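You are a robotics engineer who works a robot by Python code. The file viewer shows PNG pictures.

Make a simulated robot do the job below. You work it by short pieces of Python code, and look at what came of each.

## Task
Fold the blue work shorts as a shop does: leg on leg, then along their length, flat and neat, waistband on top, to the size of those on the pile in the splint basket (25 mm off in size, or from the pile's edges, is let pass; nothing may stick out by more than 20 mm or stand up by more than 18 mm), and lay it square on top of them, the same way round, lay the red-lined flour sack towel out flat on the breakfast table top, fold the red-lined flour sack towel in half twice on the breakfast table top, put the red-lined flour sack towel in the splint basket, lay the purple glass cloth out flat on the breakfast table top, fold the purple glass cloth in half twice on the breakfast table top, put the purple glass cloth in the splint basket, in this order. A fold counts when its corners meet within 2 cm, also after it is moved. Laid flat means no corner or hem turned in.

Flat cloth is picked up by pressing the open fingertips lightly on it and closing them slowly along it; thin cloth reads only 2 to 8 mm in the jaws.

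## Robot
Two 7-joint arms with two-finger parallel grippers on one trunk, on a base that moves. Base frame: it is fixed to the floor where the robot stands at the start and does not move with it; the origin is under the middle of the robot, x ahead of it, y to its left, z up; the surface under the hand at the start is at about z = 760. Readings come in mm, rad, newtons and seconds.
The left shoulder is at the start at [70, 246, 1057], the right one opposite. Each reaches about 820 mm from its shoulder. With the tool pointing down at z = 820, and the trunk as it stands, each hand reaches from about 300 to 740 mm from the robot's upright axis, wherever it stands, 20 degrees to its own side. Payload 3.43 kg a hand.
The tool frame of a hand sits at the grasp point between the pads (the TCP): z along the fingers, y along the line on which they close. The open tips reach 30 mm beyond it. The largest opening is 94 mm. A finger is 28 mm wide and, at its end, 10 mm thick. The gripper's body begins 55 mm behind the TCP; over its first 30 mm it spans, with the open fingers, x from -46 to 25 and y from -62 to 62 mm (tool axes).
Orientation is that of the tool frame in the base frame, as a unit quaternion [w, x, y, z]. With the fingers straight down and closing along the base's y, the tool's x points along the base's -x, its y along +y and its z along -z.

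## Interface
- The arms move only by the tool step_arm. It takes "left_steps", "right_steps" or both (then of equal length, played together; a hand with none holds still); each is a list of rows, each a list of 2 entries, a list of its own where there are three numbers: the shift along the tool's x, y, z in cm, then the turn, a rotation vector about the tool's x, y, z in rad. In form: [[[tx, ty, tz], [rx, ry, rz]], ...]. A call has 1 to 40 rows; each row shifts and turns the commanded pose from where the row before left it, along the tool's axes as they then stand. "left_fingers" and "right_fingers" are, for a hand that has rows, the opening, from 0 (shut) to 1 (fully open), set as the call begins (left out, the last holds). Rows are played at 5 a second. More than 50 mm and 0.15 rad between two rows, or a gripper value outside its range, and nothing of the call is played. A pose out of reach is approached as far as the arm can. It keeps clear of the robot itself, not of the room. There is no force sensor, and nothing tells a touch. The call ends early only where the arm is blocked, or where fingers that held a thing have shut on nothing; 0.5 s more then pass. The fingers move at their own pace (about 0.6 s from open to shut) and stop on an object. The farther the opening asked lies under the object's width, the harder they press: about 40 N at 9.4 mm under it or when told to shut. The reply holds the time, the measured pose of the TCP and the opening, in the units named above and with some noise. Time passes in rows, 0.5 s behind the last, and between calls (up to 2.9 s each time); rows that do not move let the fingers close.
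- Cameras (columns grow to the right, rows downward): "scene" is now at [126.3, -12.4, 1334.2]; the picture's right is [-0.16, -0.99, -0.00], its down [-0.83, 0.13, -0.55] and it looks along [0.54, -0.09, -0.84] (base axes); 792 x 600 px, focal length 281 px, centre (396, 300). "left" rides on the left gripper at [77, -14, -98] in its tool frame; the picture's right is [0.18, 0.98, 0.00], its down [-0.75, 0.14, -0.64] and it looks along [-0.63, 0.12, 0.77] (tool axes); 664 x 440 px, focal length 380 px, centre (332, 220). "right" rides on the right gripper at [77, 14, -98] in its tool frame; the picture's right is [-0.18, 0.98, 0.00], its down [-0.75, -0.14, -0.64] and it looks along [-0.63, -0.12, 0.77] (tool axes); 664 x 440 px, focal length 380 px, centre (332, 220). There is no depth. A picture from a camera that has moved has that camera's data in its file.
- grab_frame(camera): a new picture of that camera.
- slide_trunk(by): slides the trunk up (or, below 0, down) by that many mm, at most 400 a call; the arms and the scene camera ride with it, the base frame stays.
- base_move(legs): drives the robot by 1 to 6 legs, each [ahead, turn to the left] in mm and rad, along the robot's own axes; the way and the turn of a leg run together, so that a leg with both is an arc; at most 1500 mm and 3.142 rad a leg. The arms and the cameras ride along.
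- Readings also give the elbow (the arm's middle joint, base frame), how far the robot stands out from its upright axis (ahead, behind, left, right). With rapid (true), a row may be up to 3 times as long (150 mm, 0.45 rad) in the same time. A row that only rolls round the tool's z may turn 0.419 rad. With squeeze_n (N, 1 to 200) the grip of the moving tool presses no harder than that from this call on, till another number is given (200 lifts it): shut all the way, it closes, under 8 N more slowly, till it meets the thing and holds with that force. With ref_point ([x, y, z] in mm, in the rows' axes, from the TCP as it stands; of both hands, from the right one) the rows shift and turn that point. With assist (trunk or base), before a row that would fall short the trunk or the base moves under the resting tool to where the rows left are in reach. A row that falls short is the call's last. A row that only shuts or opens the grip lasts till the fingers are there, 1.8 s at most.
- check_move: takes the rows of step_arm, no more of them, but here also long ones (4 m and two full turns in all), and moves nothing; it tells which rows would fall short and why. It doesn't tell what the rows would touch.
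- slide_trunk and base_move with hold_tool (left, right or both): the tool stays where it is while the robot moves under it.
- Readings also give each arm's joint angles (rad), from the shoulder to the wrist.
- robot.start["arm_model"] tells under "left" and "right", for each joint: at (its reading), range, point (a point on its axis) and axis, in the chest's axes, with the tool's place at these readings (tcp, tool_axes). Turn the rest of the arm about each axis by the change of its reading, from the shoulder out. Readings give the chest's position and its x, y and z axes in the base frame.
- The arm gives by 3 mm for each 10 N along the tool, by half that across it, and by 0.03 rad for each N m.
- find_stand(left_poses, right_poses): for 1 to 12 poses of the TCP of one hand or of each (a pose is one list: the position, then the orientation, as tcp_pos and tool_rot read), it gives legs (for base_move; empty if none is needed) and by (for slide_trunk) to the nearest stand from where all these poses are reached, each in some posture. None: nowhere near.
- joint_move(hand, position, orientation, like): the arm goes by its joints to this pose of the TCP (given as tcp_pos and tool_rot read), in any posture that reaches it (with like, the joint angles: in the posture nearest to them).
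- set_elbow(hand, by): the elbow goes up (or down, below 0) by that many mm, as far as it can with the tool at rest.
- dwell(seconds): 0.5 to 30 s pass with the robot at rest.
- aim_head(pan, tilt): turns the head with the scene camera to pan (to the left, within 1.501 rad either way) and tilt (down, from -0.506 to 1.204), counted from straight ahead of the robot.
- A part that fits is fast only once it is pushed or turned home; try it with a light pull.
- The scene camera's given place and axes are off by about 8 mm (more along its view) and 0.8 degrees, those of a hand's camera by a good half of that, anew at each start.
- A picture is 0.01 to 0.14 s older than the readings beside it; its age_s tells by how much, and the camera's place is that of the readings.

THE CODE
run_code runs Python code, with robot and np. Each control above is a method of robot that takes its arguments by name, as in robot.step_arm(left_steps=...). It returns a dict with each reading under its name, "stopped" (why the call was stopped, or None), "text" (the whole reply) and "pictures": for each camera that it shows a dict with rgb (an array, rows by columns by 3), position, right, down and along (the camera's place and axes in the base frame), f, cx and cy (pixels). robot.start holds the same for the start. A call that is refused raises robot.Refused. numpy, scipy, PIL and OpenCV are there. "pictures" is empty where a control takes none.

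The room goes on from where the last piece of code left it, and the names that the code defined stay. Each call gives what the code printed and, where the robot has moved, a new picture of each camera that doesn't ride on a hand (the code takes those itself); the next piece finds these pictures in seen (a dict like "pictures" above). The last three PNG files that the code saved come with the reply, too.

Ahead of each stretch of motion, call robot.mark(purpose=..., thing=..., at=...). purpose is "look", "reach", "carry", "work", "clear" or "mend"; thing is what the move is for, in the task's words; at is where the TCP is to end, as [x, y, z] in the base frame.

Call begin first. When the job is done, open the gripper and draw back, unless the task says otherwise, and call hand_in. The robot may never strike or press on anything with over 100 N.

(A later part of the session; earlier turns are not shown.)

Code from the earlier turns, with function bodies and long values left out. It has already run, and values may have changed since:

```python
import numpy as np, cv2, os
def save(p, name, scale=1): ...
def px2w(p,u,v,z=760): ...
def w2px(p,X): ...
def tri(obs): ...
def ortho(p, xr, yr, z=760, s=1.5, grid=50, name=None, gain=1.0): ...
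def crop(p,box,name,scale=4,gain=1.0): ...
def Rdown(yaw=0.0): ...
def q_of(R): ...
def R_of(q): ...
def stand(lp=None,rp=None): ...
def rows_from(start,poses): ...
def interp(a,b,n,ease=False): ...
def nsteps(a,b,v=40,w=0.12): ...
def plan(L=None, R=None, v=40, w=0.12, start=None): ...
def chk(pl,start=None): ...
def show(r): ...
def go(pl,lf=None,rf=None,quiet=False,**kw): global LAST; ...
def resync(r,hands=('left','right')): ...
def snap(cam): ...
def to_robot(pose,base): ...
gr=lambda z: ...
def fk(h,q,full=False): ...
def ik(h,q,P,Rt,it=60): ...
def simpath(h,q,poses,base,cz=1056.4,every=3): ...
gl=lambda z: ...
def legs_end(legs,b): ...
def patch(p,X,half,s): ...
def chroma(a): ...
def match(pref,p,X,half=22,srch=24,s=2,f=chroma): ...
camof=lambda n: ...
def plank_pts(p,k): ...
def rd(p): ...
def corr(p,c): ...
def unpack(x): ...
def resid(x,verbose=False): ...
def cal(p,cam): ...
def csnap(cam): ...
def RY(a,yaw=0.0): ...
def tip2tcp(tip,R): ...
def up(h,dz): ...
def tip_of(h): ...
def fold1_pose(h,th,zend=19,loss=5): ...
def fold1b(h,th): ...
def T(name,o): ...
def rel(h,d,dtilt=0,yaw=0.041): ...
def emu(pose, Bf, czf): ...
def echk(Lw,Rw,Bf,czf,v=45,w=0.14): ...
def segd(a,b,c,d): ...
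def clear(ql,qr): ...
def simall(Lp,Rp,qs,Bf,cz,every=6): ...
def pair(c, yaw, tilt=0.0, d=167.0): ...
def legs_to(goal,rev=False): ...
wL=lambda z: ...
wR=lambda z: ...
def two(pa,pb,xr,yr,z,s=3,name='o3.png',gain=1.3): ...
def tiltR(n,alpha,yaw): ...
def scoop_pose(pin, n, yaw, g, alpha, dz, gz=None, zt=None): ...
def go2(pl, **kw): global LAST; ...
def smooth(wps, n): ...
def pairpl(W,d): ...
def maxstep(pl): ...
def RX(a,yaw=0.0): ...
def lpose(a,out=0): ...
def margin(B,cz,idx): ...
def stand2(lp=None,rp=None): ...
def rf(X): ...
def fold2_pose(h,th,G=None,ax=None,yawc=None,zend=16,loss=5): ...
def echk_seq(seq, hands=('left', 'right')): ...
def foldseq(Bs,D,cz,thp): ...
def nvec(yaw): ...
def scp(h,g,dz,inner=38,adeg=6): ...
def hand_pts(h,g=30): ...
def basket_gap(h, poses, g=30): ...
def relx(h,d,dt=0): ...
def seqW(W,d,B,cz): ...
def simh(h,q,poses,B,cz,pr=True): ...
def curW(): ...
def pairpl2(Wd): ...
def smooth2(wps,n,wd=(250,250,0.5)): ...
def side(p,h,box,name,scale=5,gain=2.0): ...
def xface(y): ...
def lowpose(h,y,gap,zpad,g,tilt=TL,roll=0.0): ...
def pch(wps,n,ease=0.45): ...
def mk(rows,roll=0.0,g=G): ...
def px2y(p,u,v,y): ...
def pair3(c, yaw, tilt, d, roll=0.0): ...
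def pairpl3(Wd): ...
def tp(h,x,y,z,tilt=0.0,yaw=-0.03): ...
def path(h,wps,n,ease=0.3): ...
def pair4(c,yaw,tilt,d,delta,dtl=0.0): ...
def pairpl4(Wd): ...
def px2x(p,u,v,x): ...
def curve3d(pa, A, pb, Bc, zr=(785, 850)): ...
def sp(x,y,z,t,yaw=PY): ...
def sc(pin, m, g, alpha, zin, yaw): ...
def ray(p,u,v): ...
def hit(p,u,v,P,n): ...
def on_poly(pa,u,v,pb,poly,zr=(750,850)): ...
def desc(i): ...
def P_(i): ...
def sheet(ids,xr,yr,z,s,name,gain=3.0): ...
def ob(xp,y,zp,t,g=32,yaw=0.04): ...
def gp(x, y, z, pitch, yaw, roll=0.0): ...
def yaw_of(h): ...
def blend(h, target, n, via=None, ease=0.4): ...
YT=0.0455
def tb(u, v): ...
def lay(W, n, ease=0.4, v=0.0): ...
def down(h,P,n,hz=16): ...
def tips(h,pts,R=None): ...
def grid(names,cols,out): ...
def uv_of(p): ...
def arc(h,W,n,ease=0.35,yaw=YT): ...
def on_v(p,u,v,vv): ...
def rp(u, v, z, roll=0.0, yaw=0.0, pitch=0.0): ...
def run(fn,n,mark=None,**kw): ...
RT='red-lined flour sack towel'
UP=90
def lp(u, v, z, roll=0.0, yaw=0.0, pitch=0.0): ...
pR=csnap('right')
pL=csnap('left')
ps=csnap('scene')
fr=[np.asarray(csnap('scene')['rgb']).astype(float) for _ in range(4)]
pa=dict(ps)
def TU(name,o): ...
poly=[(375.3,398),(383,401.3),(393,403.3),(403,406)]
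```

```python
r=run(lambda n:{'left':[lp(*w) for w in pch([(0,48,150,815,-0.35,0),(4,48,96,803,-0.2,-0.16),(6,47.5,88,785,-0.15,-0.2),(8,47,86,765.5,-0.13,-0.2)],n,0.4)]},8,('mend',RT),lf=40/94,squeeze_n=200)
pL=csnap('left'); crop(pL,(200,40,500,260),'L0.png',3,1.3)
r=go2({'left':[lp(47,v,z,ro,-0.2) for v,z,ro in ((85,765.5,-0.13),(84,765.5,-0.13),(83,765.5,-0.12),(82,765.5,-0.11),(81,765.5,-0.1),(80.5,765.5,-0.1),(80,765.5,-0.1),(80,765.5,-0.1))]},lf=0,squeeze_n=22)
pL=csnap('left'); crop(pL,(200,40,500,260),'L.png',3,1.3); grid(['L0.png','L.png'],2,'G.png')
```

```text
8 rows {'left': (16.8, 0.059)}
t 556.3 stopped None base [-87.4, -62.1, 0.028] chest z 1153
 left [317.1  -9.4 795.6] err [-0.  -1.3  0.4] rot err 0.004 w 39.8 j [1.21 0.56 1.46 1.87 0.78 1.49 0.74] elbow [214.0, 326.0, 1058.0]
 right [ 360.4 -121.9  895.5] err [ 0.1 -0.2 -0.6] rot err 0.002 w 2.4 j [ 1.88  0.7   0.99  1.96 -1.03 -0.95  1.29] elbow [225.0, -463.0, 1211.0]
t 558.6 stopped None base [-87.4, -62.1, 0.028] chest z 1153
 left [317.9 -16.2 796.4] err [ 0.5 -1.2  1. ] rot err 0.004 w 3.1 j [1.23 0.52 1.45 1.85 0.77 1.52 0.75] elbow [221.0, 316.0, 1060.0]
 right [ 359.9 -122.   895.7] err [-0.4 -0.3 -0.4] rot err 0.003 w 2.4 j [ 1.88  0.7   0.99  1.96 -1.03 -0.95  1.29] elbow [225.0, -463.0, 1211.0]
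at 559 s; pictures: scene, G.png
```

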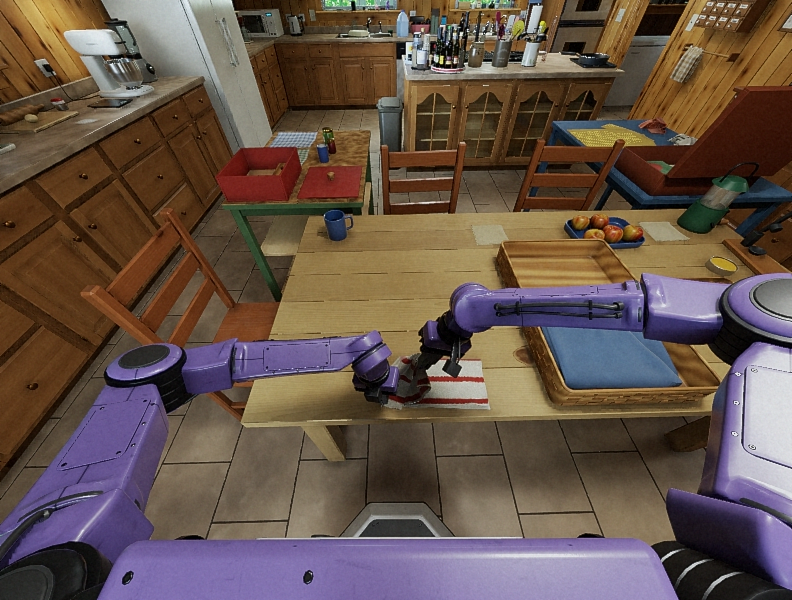

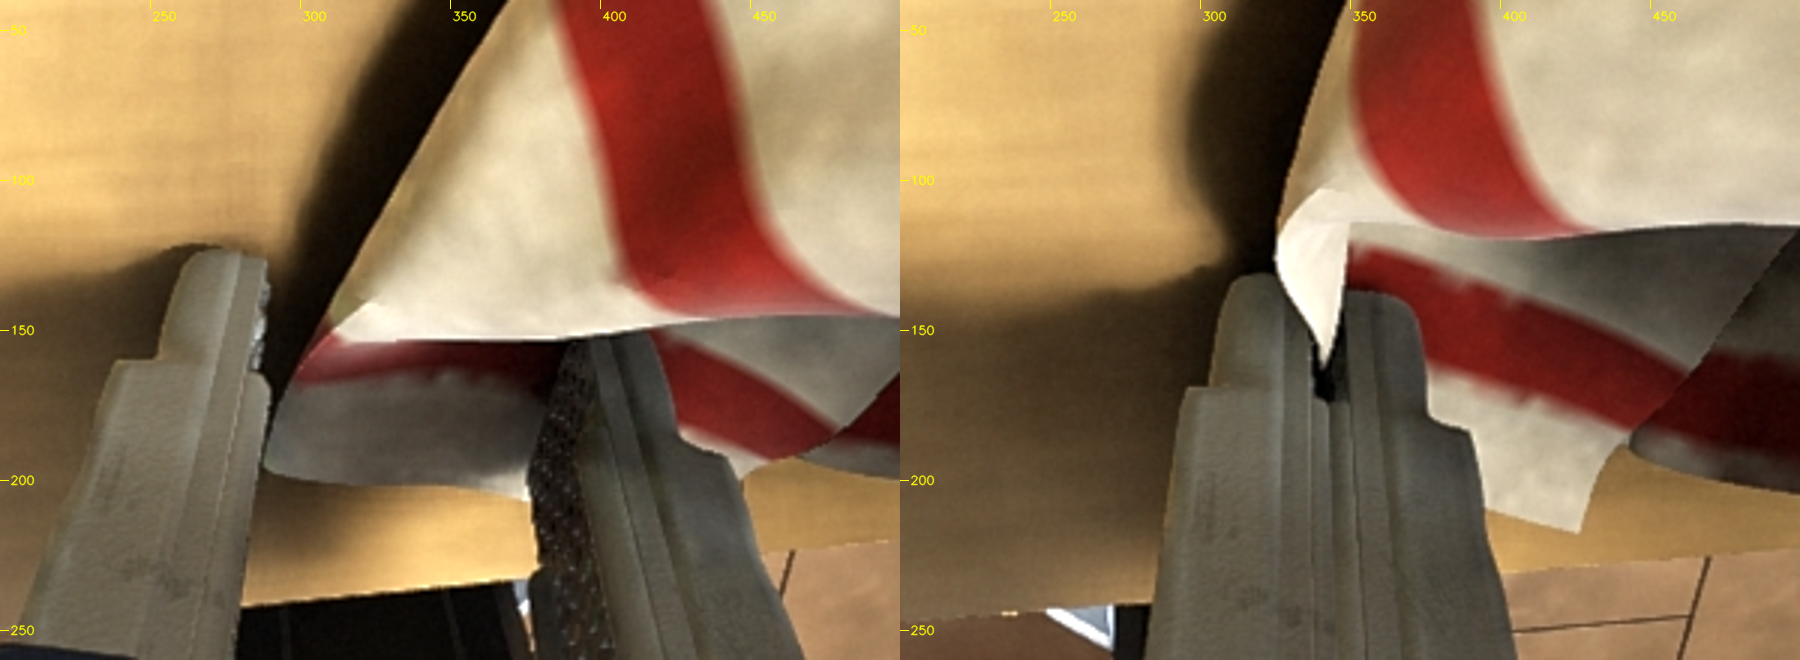

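```python
def f(n):
    return {'left':[lp(*w) for w in pch([(0,47,80,765.5,-0.1,-0.2),(1.5,48,76,790,-0.1,-0.2),(5,62,15,845,-0.12,-0.3),(10,88,-55,836,-0.18,-0.45)],n,0.3)],
            'right':[rp(*w) for w in pch([(0,UP-5,-15,868,0.36),(1.5,UP-5,-26,866,0.39),(5.5,UP-7,-92,832,0.5),(10,UP-9,-133,789,0.56)],n,0.3)]}
def hand_gap(pl,gl=3,gr=3):
    from scipy.spatial import cKDTree
    PL_,PR_=hand_pts('left',gl),hand_pts('right',gr); out=[]
    for (p,R),(q,S) in zip(pl['left'],pl['right']):
        out.append(cKDTree(p+R.apply(PL_)).query(q+S.apply(PR_))[0].min())
    return np.round(out)
print(hand_gap(f(12)),basket_gap('right',f(12)['right'],30))
```

```text
[34. 38. 34. 34. 31. 31. 30. 32. 35. 37. 38. 38.] (np.float64(80.7), np.float64(776.8))
at 559 s; pictures: none, as the robot has not moved
```

```python
r=run(f,12,('work',RT))
pR=csnap('right'); pL=csnap('left'); ps=csnap('scene'); save(pR,'R.png',1.5); crop(ps,(380,330,520,425),'S.png',8,1.2); save(pL,'L.png',1.5)
```

```text
12 rows {'left': (26.5, 0.036), 'right': (21.4, 0.029)}
t 561.6 stopped None base [-87.4, -62.1, 0.028] chest z 1153
 left [ 364.8 -146.6  866.7] err [ 0.4 -1.   1.2] rot err 0.003 w 3.1 j [1.34 0.13 1.54 1.48 0.92 1.57 0.47] elbow [258.0, 205.0, 1085.0]
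 right [ 361.9 -245.3  814.1] err [-0.  -0.2 -0.3] rot err 0.003 w 2.4 j [ 1.62  1.09  0.99  1.87 -0.91 -0.84  0.63] elbow [153.0, -543.0, 1145.0]
at 562 s; pictures: scene, R.png, S.png, L.png
```

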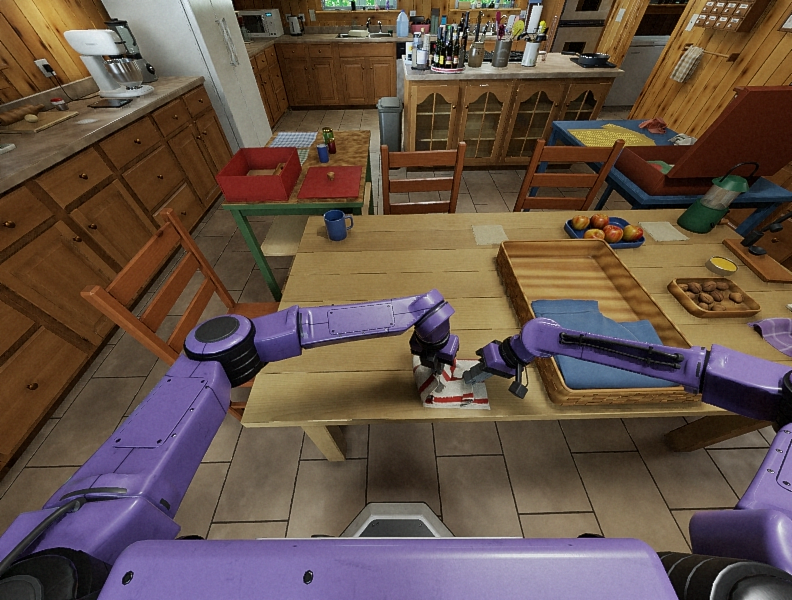

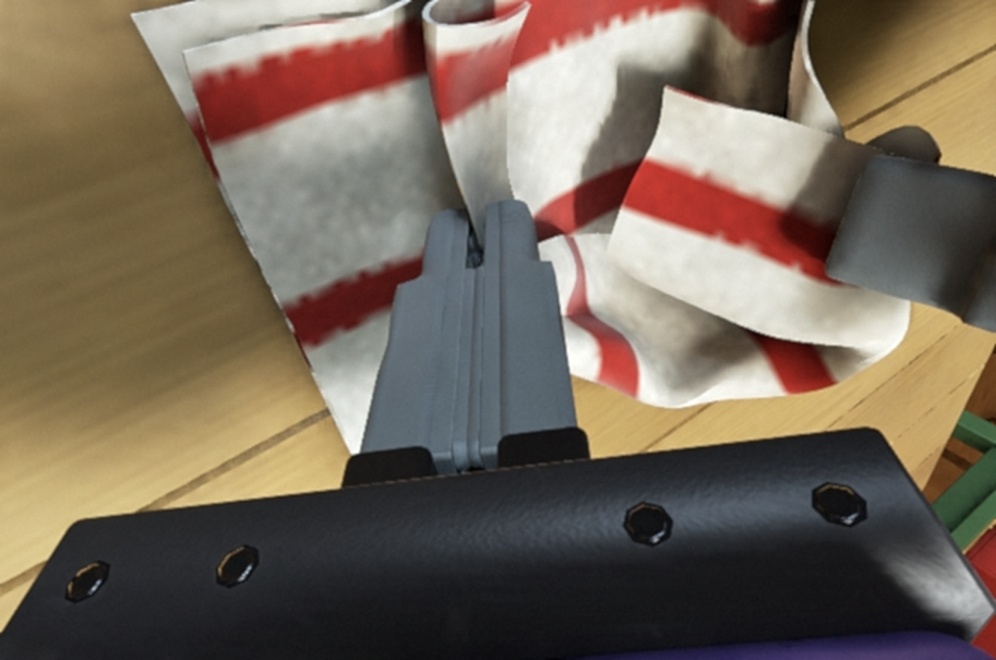

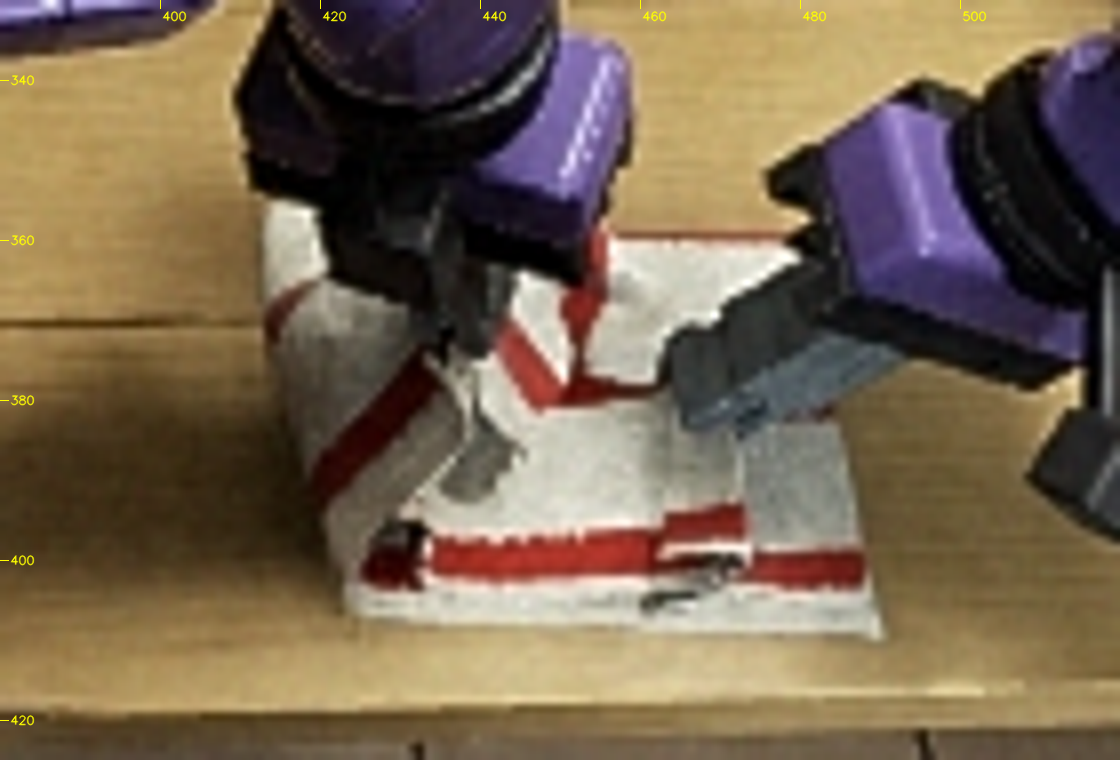

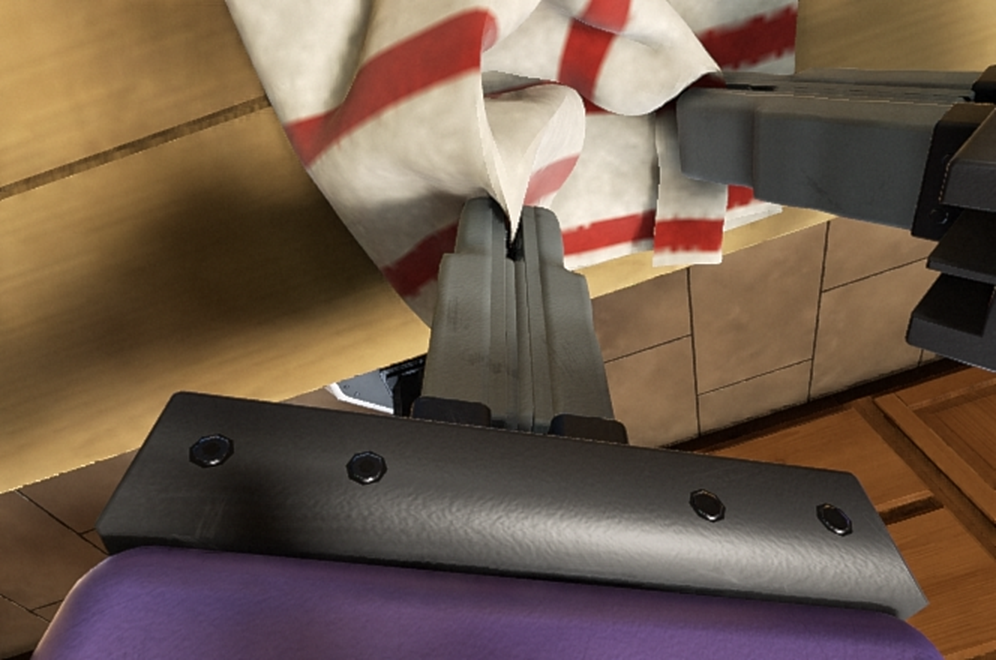

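```python
fr=[np.asarray(csnap('scene')['rgb']).astype(float) for _ in range(4)]
pa=dict(ps); pa['rgb']=np.mean(fr,0)
a=TU('T crease',[(pL,481,176),(pa,473.3,399.5)]); b_=TU('T corner',[(pL,435.5,177),(pa,462.7,399),(pR,353,2)])
print('flap',np.linalg.norm(a-b_))
TU('R bot',[(pR,88,8),(pa,490.7,409.8)]); TU('R top',[(pR,122,33),(pa,488.8,404.7)])
for z in (763,768,772): print(z,np.round(uv_of(px2w(pa,460,406,z)),1),np.round(uv_of(px2w(pa,423,406,z)),1),np.round(uv_of(px2w(pa,413,360,z)),1))
crop(pa,(415,380,500,415),'S.png',14,1.2); crop(pR,(60,0,400,120),'R.png',4,1.0)
```

```text
T crease [  28.  -135.5  797.4] [0. 0.]
T corner [  31.9 -111.8  790. ] [0.5 0.8 0.7]
flap 25.136458343716676
R bot [  16.1 -181.9  762.6] [0.9 0.9]
R top [  23.3 -176.8  774.6] [0. 0.]
763 [  26. -109.] [ 27.9 -17.9] [155.6  -0.5]
768 [  24.1 -107.9] [ 26.  -17.4] [152.8  -0.2]
772 [  22.6 -107. ] [ 24.5 -17. ] [150.5   0.1]
at 562 s; pictures: S.png, R.png
```

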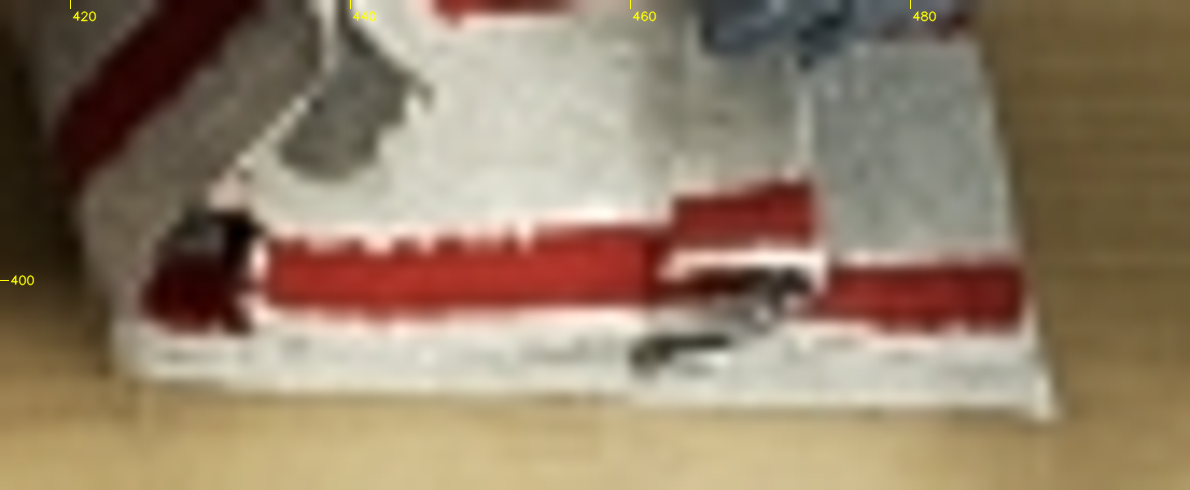

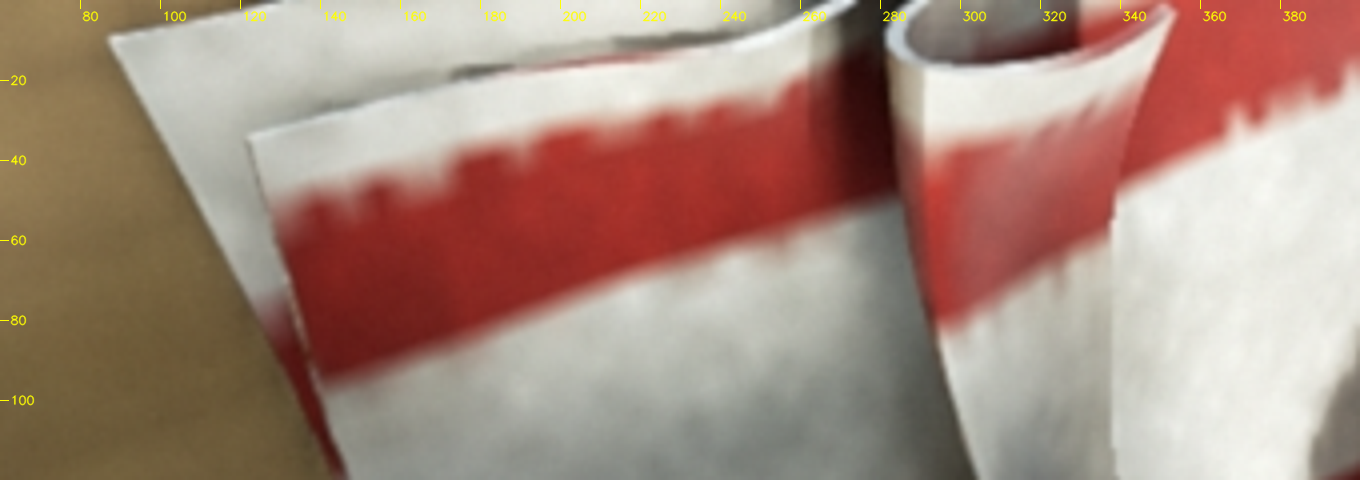

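```python
r=run(lambda n:{'right':[rp(*w) for w in pch([(0,81,-133,789,0.56),(1.4,80,-136,787,0.56),(4,79,-162,790,0.56),(6.3,78,-192,806,0.52),(10,70,-250,872,0.3)],n,0.1)]},11,('clear',RT),rf=24/94,squeeze_n=200)
pR=csnap('right'); pL=csnap('left'); ps=csnap('scene'); save(pR,'R.png',1.5); crop(ps,(380,330,520,425),'S.png',8,1.2); save(pL,'L.png',1.5)
```

```text
11 rows {'right': (23.8, 0.068)}
t 564.3 stopped None base [-87.4, -62.1, 0.028] chest z 1153
 left [ 365.  -146.7  866.5] err [ 0.6 -1.1  1. ] rot err 0.003 w 3.1 j [1.34 0.13 1.54 1.48 0.92 1.57 0.47] elbow [258.0, 205.0, 1085.0]
 right [ 356.4 -356.6  900.1] err [ 0.4 -1.2 -0.6] rot err 0.003 w 24.5 j [ 1.92  1.37  0.99  1.99 -0.95 -1.38  0.89] elbow [79.0, -579.0, 1165.0]
at 564 s; pictures: scene, R.png, S.png, L.png
```

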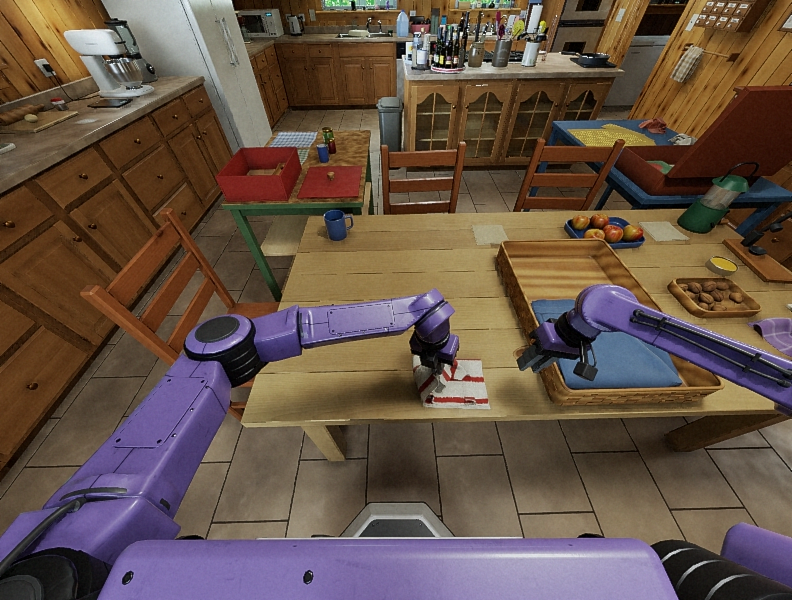

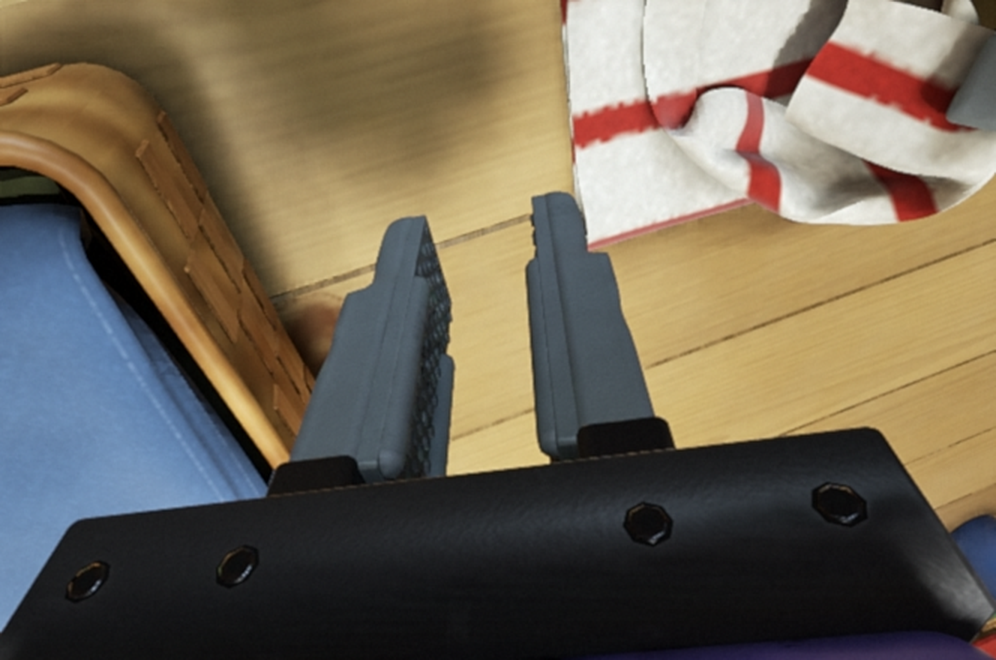

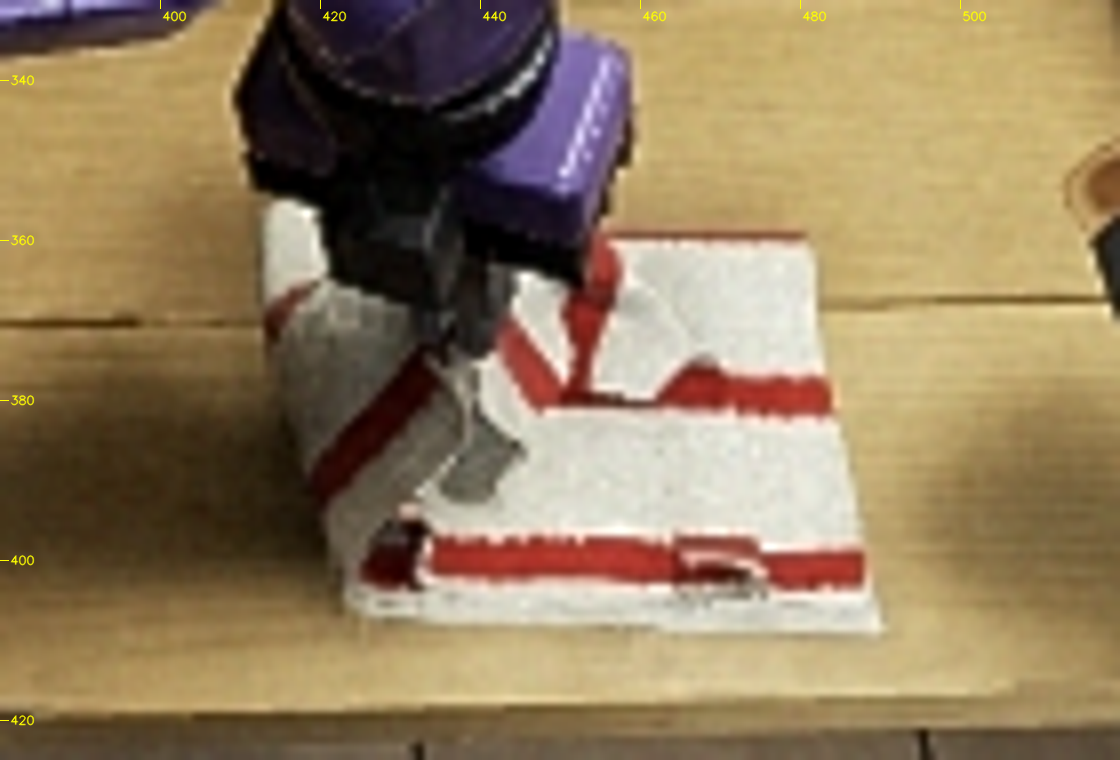

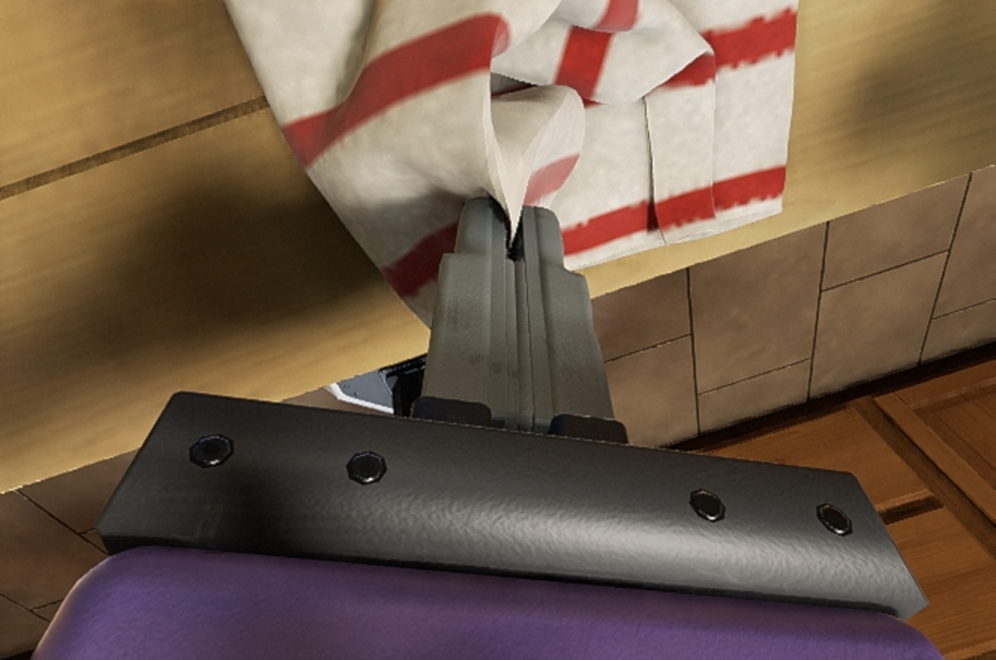

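```python
crop(pR,(400,0,664,170),'R.png',5,0.95); crop(pL,(300,0,540,180),'L.png',5,1.05)
fr=[np.asarray(csnap('scene')['rgb']).astype(float) for _ in range(4)]
pa=dict(ps); pa['rgb']=np.mean(fr,0); crop(pa,(425,350,495,412),'S.png',16,1.1)
print(np.round([*uv_of(pR['position']),pR['position'][2]]),np.round([*uv_of(pL['position']),pL['position'][2]]),np.round([*uv_of(ps['position']),ps['position'][2]]))
```

```text
[  -3. -272.  994.] [169. -52. 971.] [-231.   47. 1456.]
at 564 s; pictures: R.png, L.png, S.png
```

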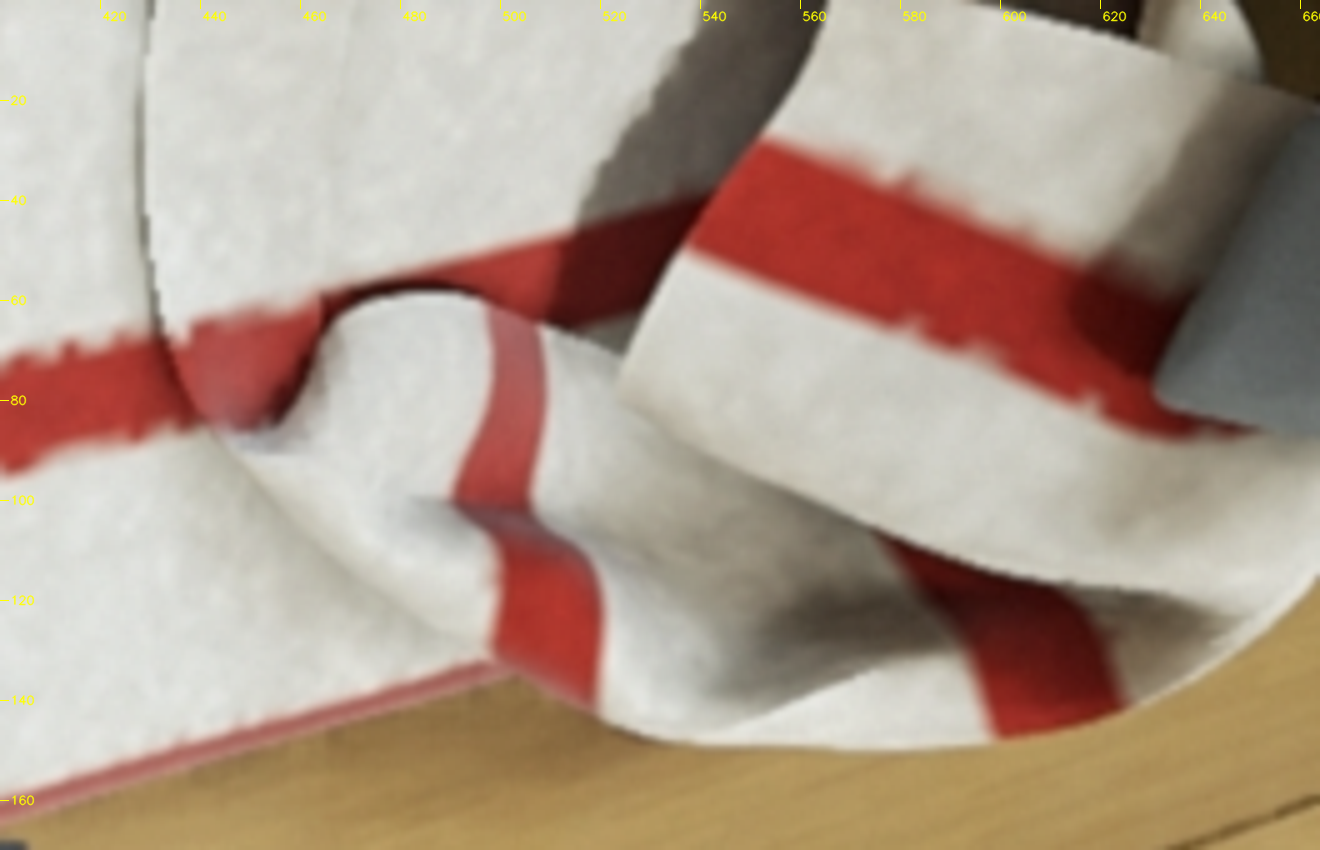

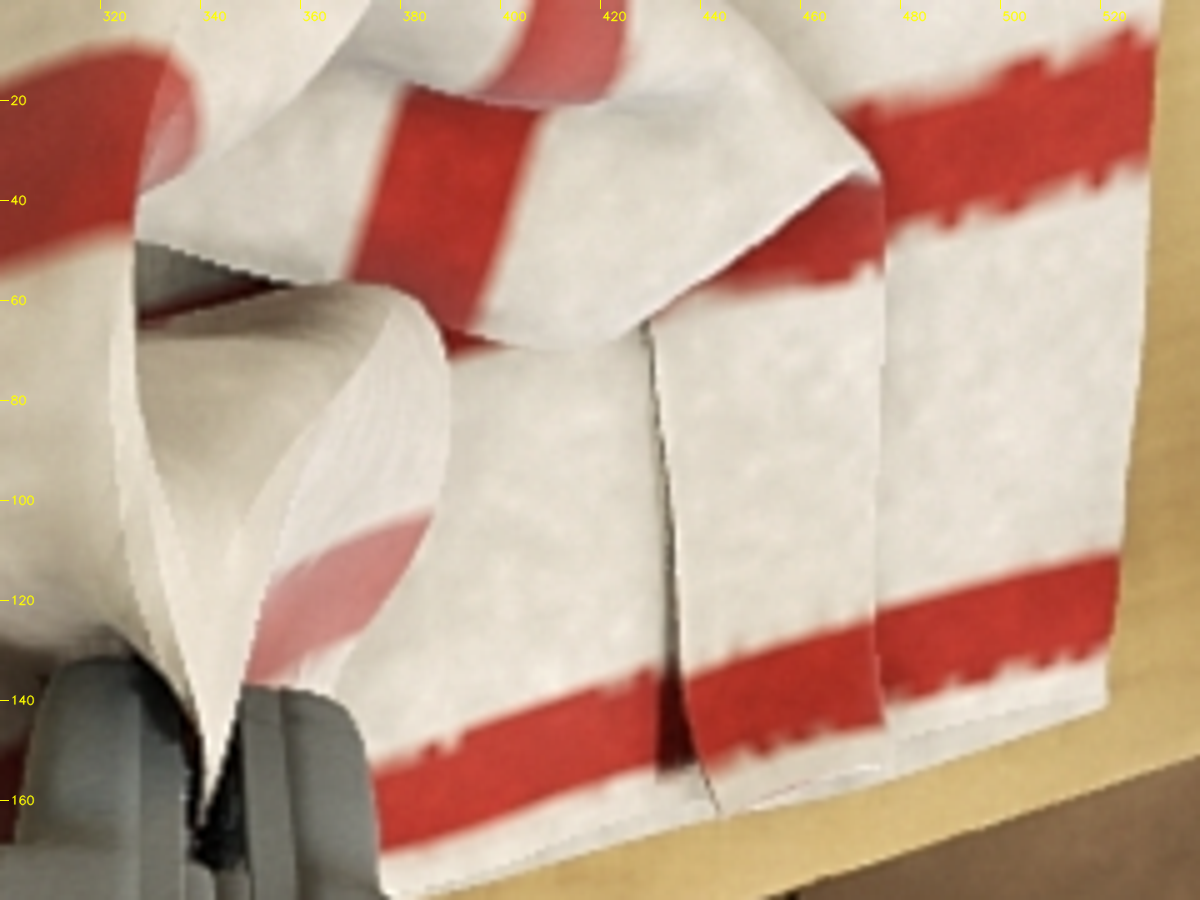

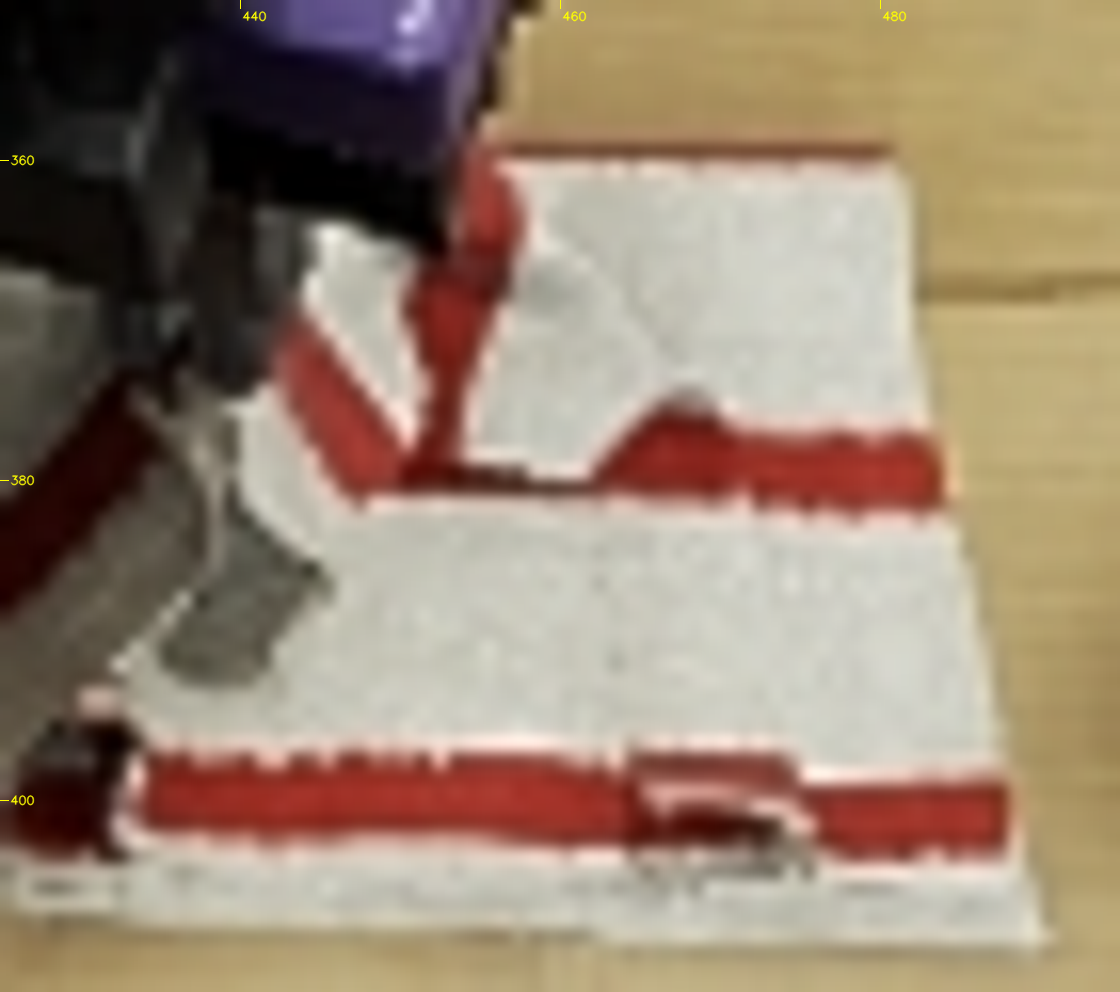

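```python
TU('s3 end T side',[(pR,497.5,61.5),(pL,395,66),(pa,453.8,379)])
TU('s3 end B side',[(pR,509,65),(pa,451,378.6)])
TU('s3 bend',[(pR,491,100),(pL,396,17)])
TU('hem/edge cross',[(pR,464,62),(pL,429.5,64)])
TU('hem crease far',[(pR,445,86),(pL,471,33)])
TU('T corner',[(pL,444,163),(pa,464.7,399.8)])
TU('B corner flap a',[(pR,524,78),(pa,445.7,386)])
TU('B s1 end',[(pR,537,49),(pa,447,381.7)])
polyT=[(395,66),(402,45),(408,22)]
for uv in [(498,70),(496,85),(492,98)]:
    X,e=on_poly(pR,*uv,pL,polyT); print('T side',uv,np.round([*uv_of(X),X[2]],1),e)
polyB=[(368,55),(374,36),(381,17)]
for uv in [(509.5,72),(508,85),(506,100)]:
    X,e=on_poly(pR,*uv,pL,polyB); print('B side',uv,np.round([*uv_of(X),X[2]],1),e)
polyE=[(430,64),(415,70),(395,66),(368,56),(345,53),(327,48)]
for uv in [(472,60),(485,58),(497,61),(510,65),(524,70)]:
    X,e=on_poly(pR,*uv,pL,polyE); print('edge',uv,np.round([*uv_of(X),X[2]],1),e)
```

```text
s3 end T side [  95.5 -103.6  768.2] [1.3 0.6 0.8]
s3 end B side [ 98.3 -96.3 769.3] [2.6 2.6]
s3 bend [ 120.2 -107.8  771.4] [1.5 1.5]
hem/edge cross [  90.3 -124.9  764.2] [2.3 2.3]
hem crease far [ 100.4 -144.5  771.8] [0.5 0.5]
T corner [  34.1 -119.5  781.5] [0.7 0.7]
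B corner flap a [ 96.7 -83.  764.6] [17.5 17.5]
B s1 end [ 88.  -83.3 777.3] [4.2 4.2]
T side (498, 70) [ 101.3 -105.3  771.5] 0.2
T side (496, 85) [ 109.6 -108.5  775. ] 0.3
T side (492, 98) [ 117.3 -111.9  776.5] 3.2
B side (509.5, 72) [107.4 -92.6 767. ] 0.5
B side (508, 85) [114.7 -95.4 770.5] 0.3
B side (506, 100) [123.1 -99.3 775. ] 2.7
edge (472, 60) [  90.7 -123.1  768. ] 2.2
edge (485, 58) [  90.8 -115.5  771. ] 0.2
edge (497, 61) [  93.5 -109.3  775. ] 0.3
edge (510, 65) [102.1 -93.5 768. ] 0.1
edge (524, 70) [108.3 -82.5 769. ] 0.0
at 564 s; pictures: none, as the robot has not moved
```

```python
def f(n):
    return {'left':[lp(*w) for w in pch([(0,88,-55,836,-0.18,-0.45),(6,80,-40,830,-0.62,-0.3),(10,79,-38,829,-0.66,-0.3)],n,0.3)],
            'right':[rp(*w) for w in pch([(0,70,-250,872,0.3),(5,110,-150,835,0.2),(8,117,-108,808,0.1),(10,117,-103,790,0.05)],n,0.4)]}
pl=f(10); pl2={'left':pl['left']+[pl['left'][-1]],'right':pl['right']+[rp(117,-103,765,0.03)]}
print(hand_gap(pl2,3,38))
```

```text
[109.  99.  86.  72.  58.  40.  24.  21.  15.  13.   6.]
at 564 s; pictures: none, as the robot has not moved
```

```python
def f(n):
    return {'left':[lp(*w) for w in pch([(0,88,-55,836,-0.18,-0.45),(6,72,-36,827,-0.64,-0.3),(10,69,-33,825,-0.7,-0.3)],n,0.3)],
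            'right':[rp(*w) for w in pch([(0,70,-250,872,0.3),(5,110,-150,835,0.2),(8,117,-108,808,0.12),(10,117,-103,790,0.08)],n,0.4)]}
pl=f(10); pl2={'left':pl['left']+[pl['left'][-1]],'right':pl['right']+[rp(117,-103,765,0.04)]}
hg=hand_gap(pl2,3,38); print(hg)
if hg.min()>14:
    r=run(f,10,('mend',RT),rf=38/94)
    pR=csnap('right'); pL=csnap('left'); ps=csnap('scene'); save(pR,'R.png',1.5); save(pL,'L.png',1.5)
```

```text
[110. 100.  89.  76.  63.  48.  36.  32.  32.  29.  17.]
10 rows {'left': (7.8, 0.1), 'right': (25.6, 0.032)}
t 566.9 stopped None base [-87.4, -62.1, 0.028] chest z 1153
 left [ 344.3 -111.9  848.9] err [ 0.5 -1.4  1. ] rot err 0.002 w 3.1 j [0.94 0.51 1.8  1.8  0.99 1.1  0.56] elbow [192.0, 312.0, 1003.0]
 right [ 395.9 -200.   819.4] err [-0.  -0.  -0.5] rot err 0.005 w 38.4 j [ 1.73  0.68  0.97  1.78 -1.18 -1.15  1.32] elbow [234.0, -459.0, 1174.0]
at 567 s; pictures: scene, R.png, L.png
```

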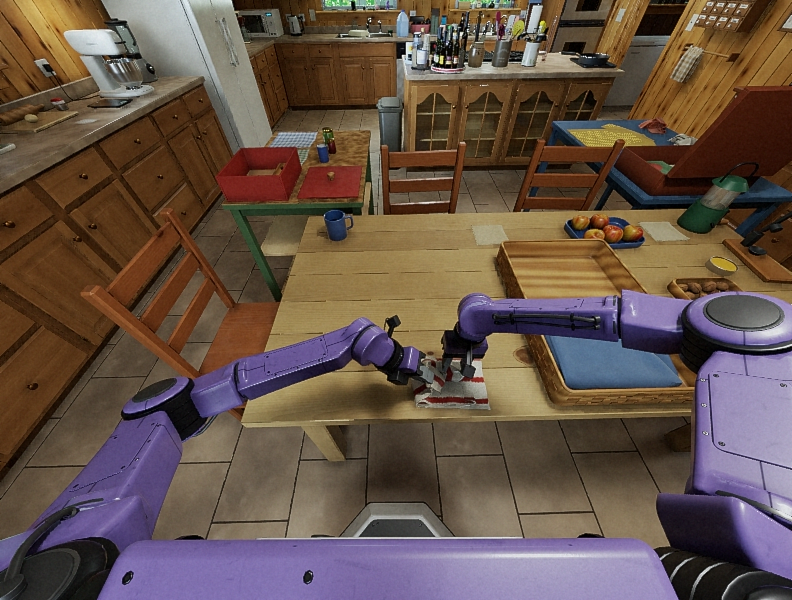

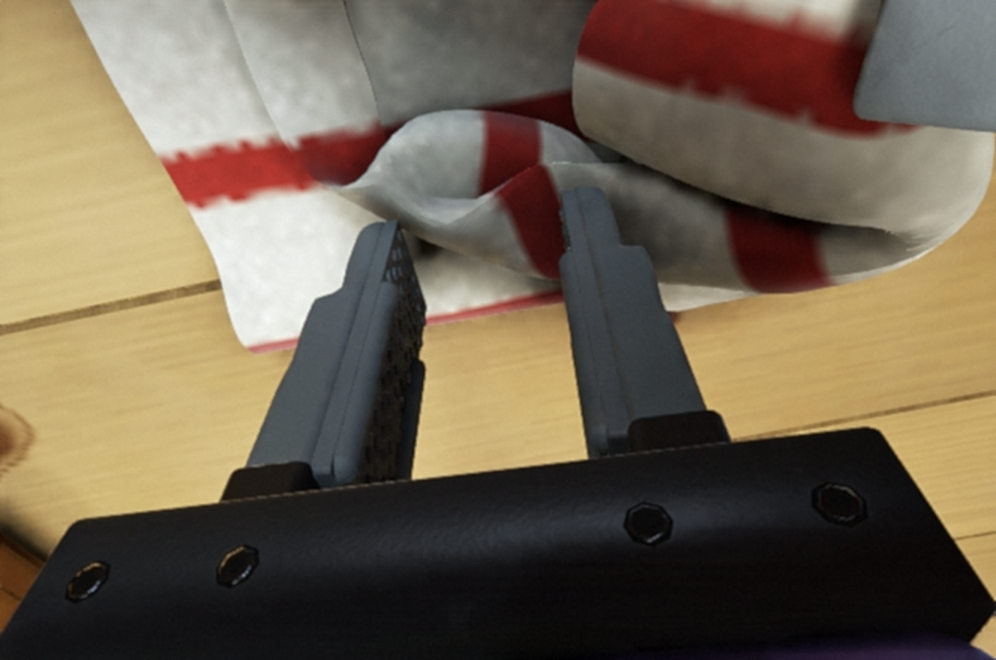

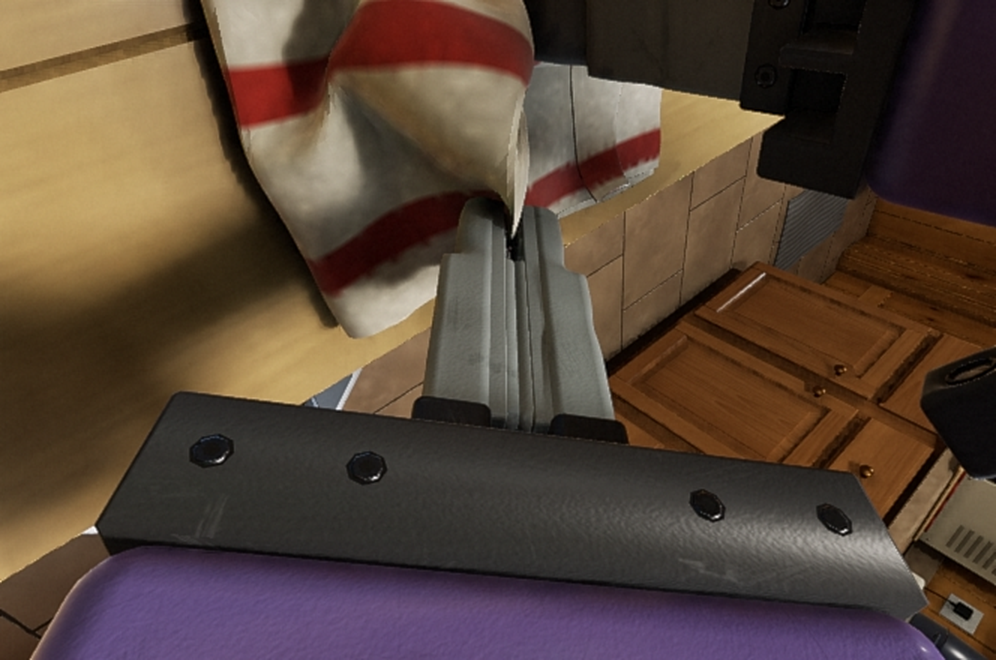

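```python
def UVZ(X): return np.round([*uv_of(X),X[2]],1)
for nm,uv in {'s3 T':(323,74),'s3 B':(360,81),'arch':(300,73),'hem cross':(255,92),'crest s3':(358,110),'crest T':(310,131),'B end':(400,106)}.items():
    print(nm,[UVZ(px2w(pR,*uv,z)).tolist() for z in (768,776,784)])
crop(pR,(180,40,480,220),'R.png',4,1.3)
fr=[np.asarray(csnap('scene')['rgb']).astype(float) for _ in range(3)]
pa=dict(ps); pa['rgb']=np.mean(fr,0); crop(pa,(410,345,495,415),'S.png',12,1.4)
```

```text
s3 T [[90.7, -97.2, 768.0], [88.1, -97.2, 776.0], [85.5, -97.2, 784.0]]
s3 B [[96.3, -83.9, 768.0], [93.3, -84.6, 776.0], [90.4, -85.3, 784.0]]
arch [[88.6, -105.5, 768.0], [86.1, -105.1, 776.0], [83.6, -104.6, 784.0]]
hem cross [[91.9, -123.9, 768.0], [89.2, -122.4, 776.0], [86.5, -121.0, 784.0]]
crest s3 [[107.5, -86.3, 768.0], [104.0, -86.8, 776.0], [100.5, -87.4, 784.0]]
crest T [[112.2, -107.0, 768.0], [108.4, -106.5, 776.0], [104.6, -105.9, 784.0]]
B end [[109.6, -69.4, 768.0], [105.9, -70.9, 776.0], [102.3, -72.4, 784.0]]
at 567 s; pictures: R.png, S.png
```

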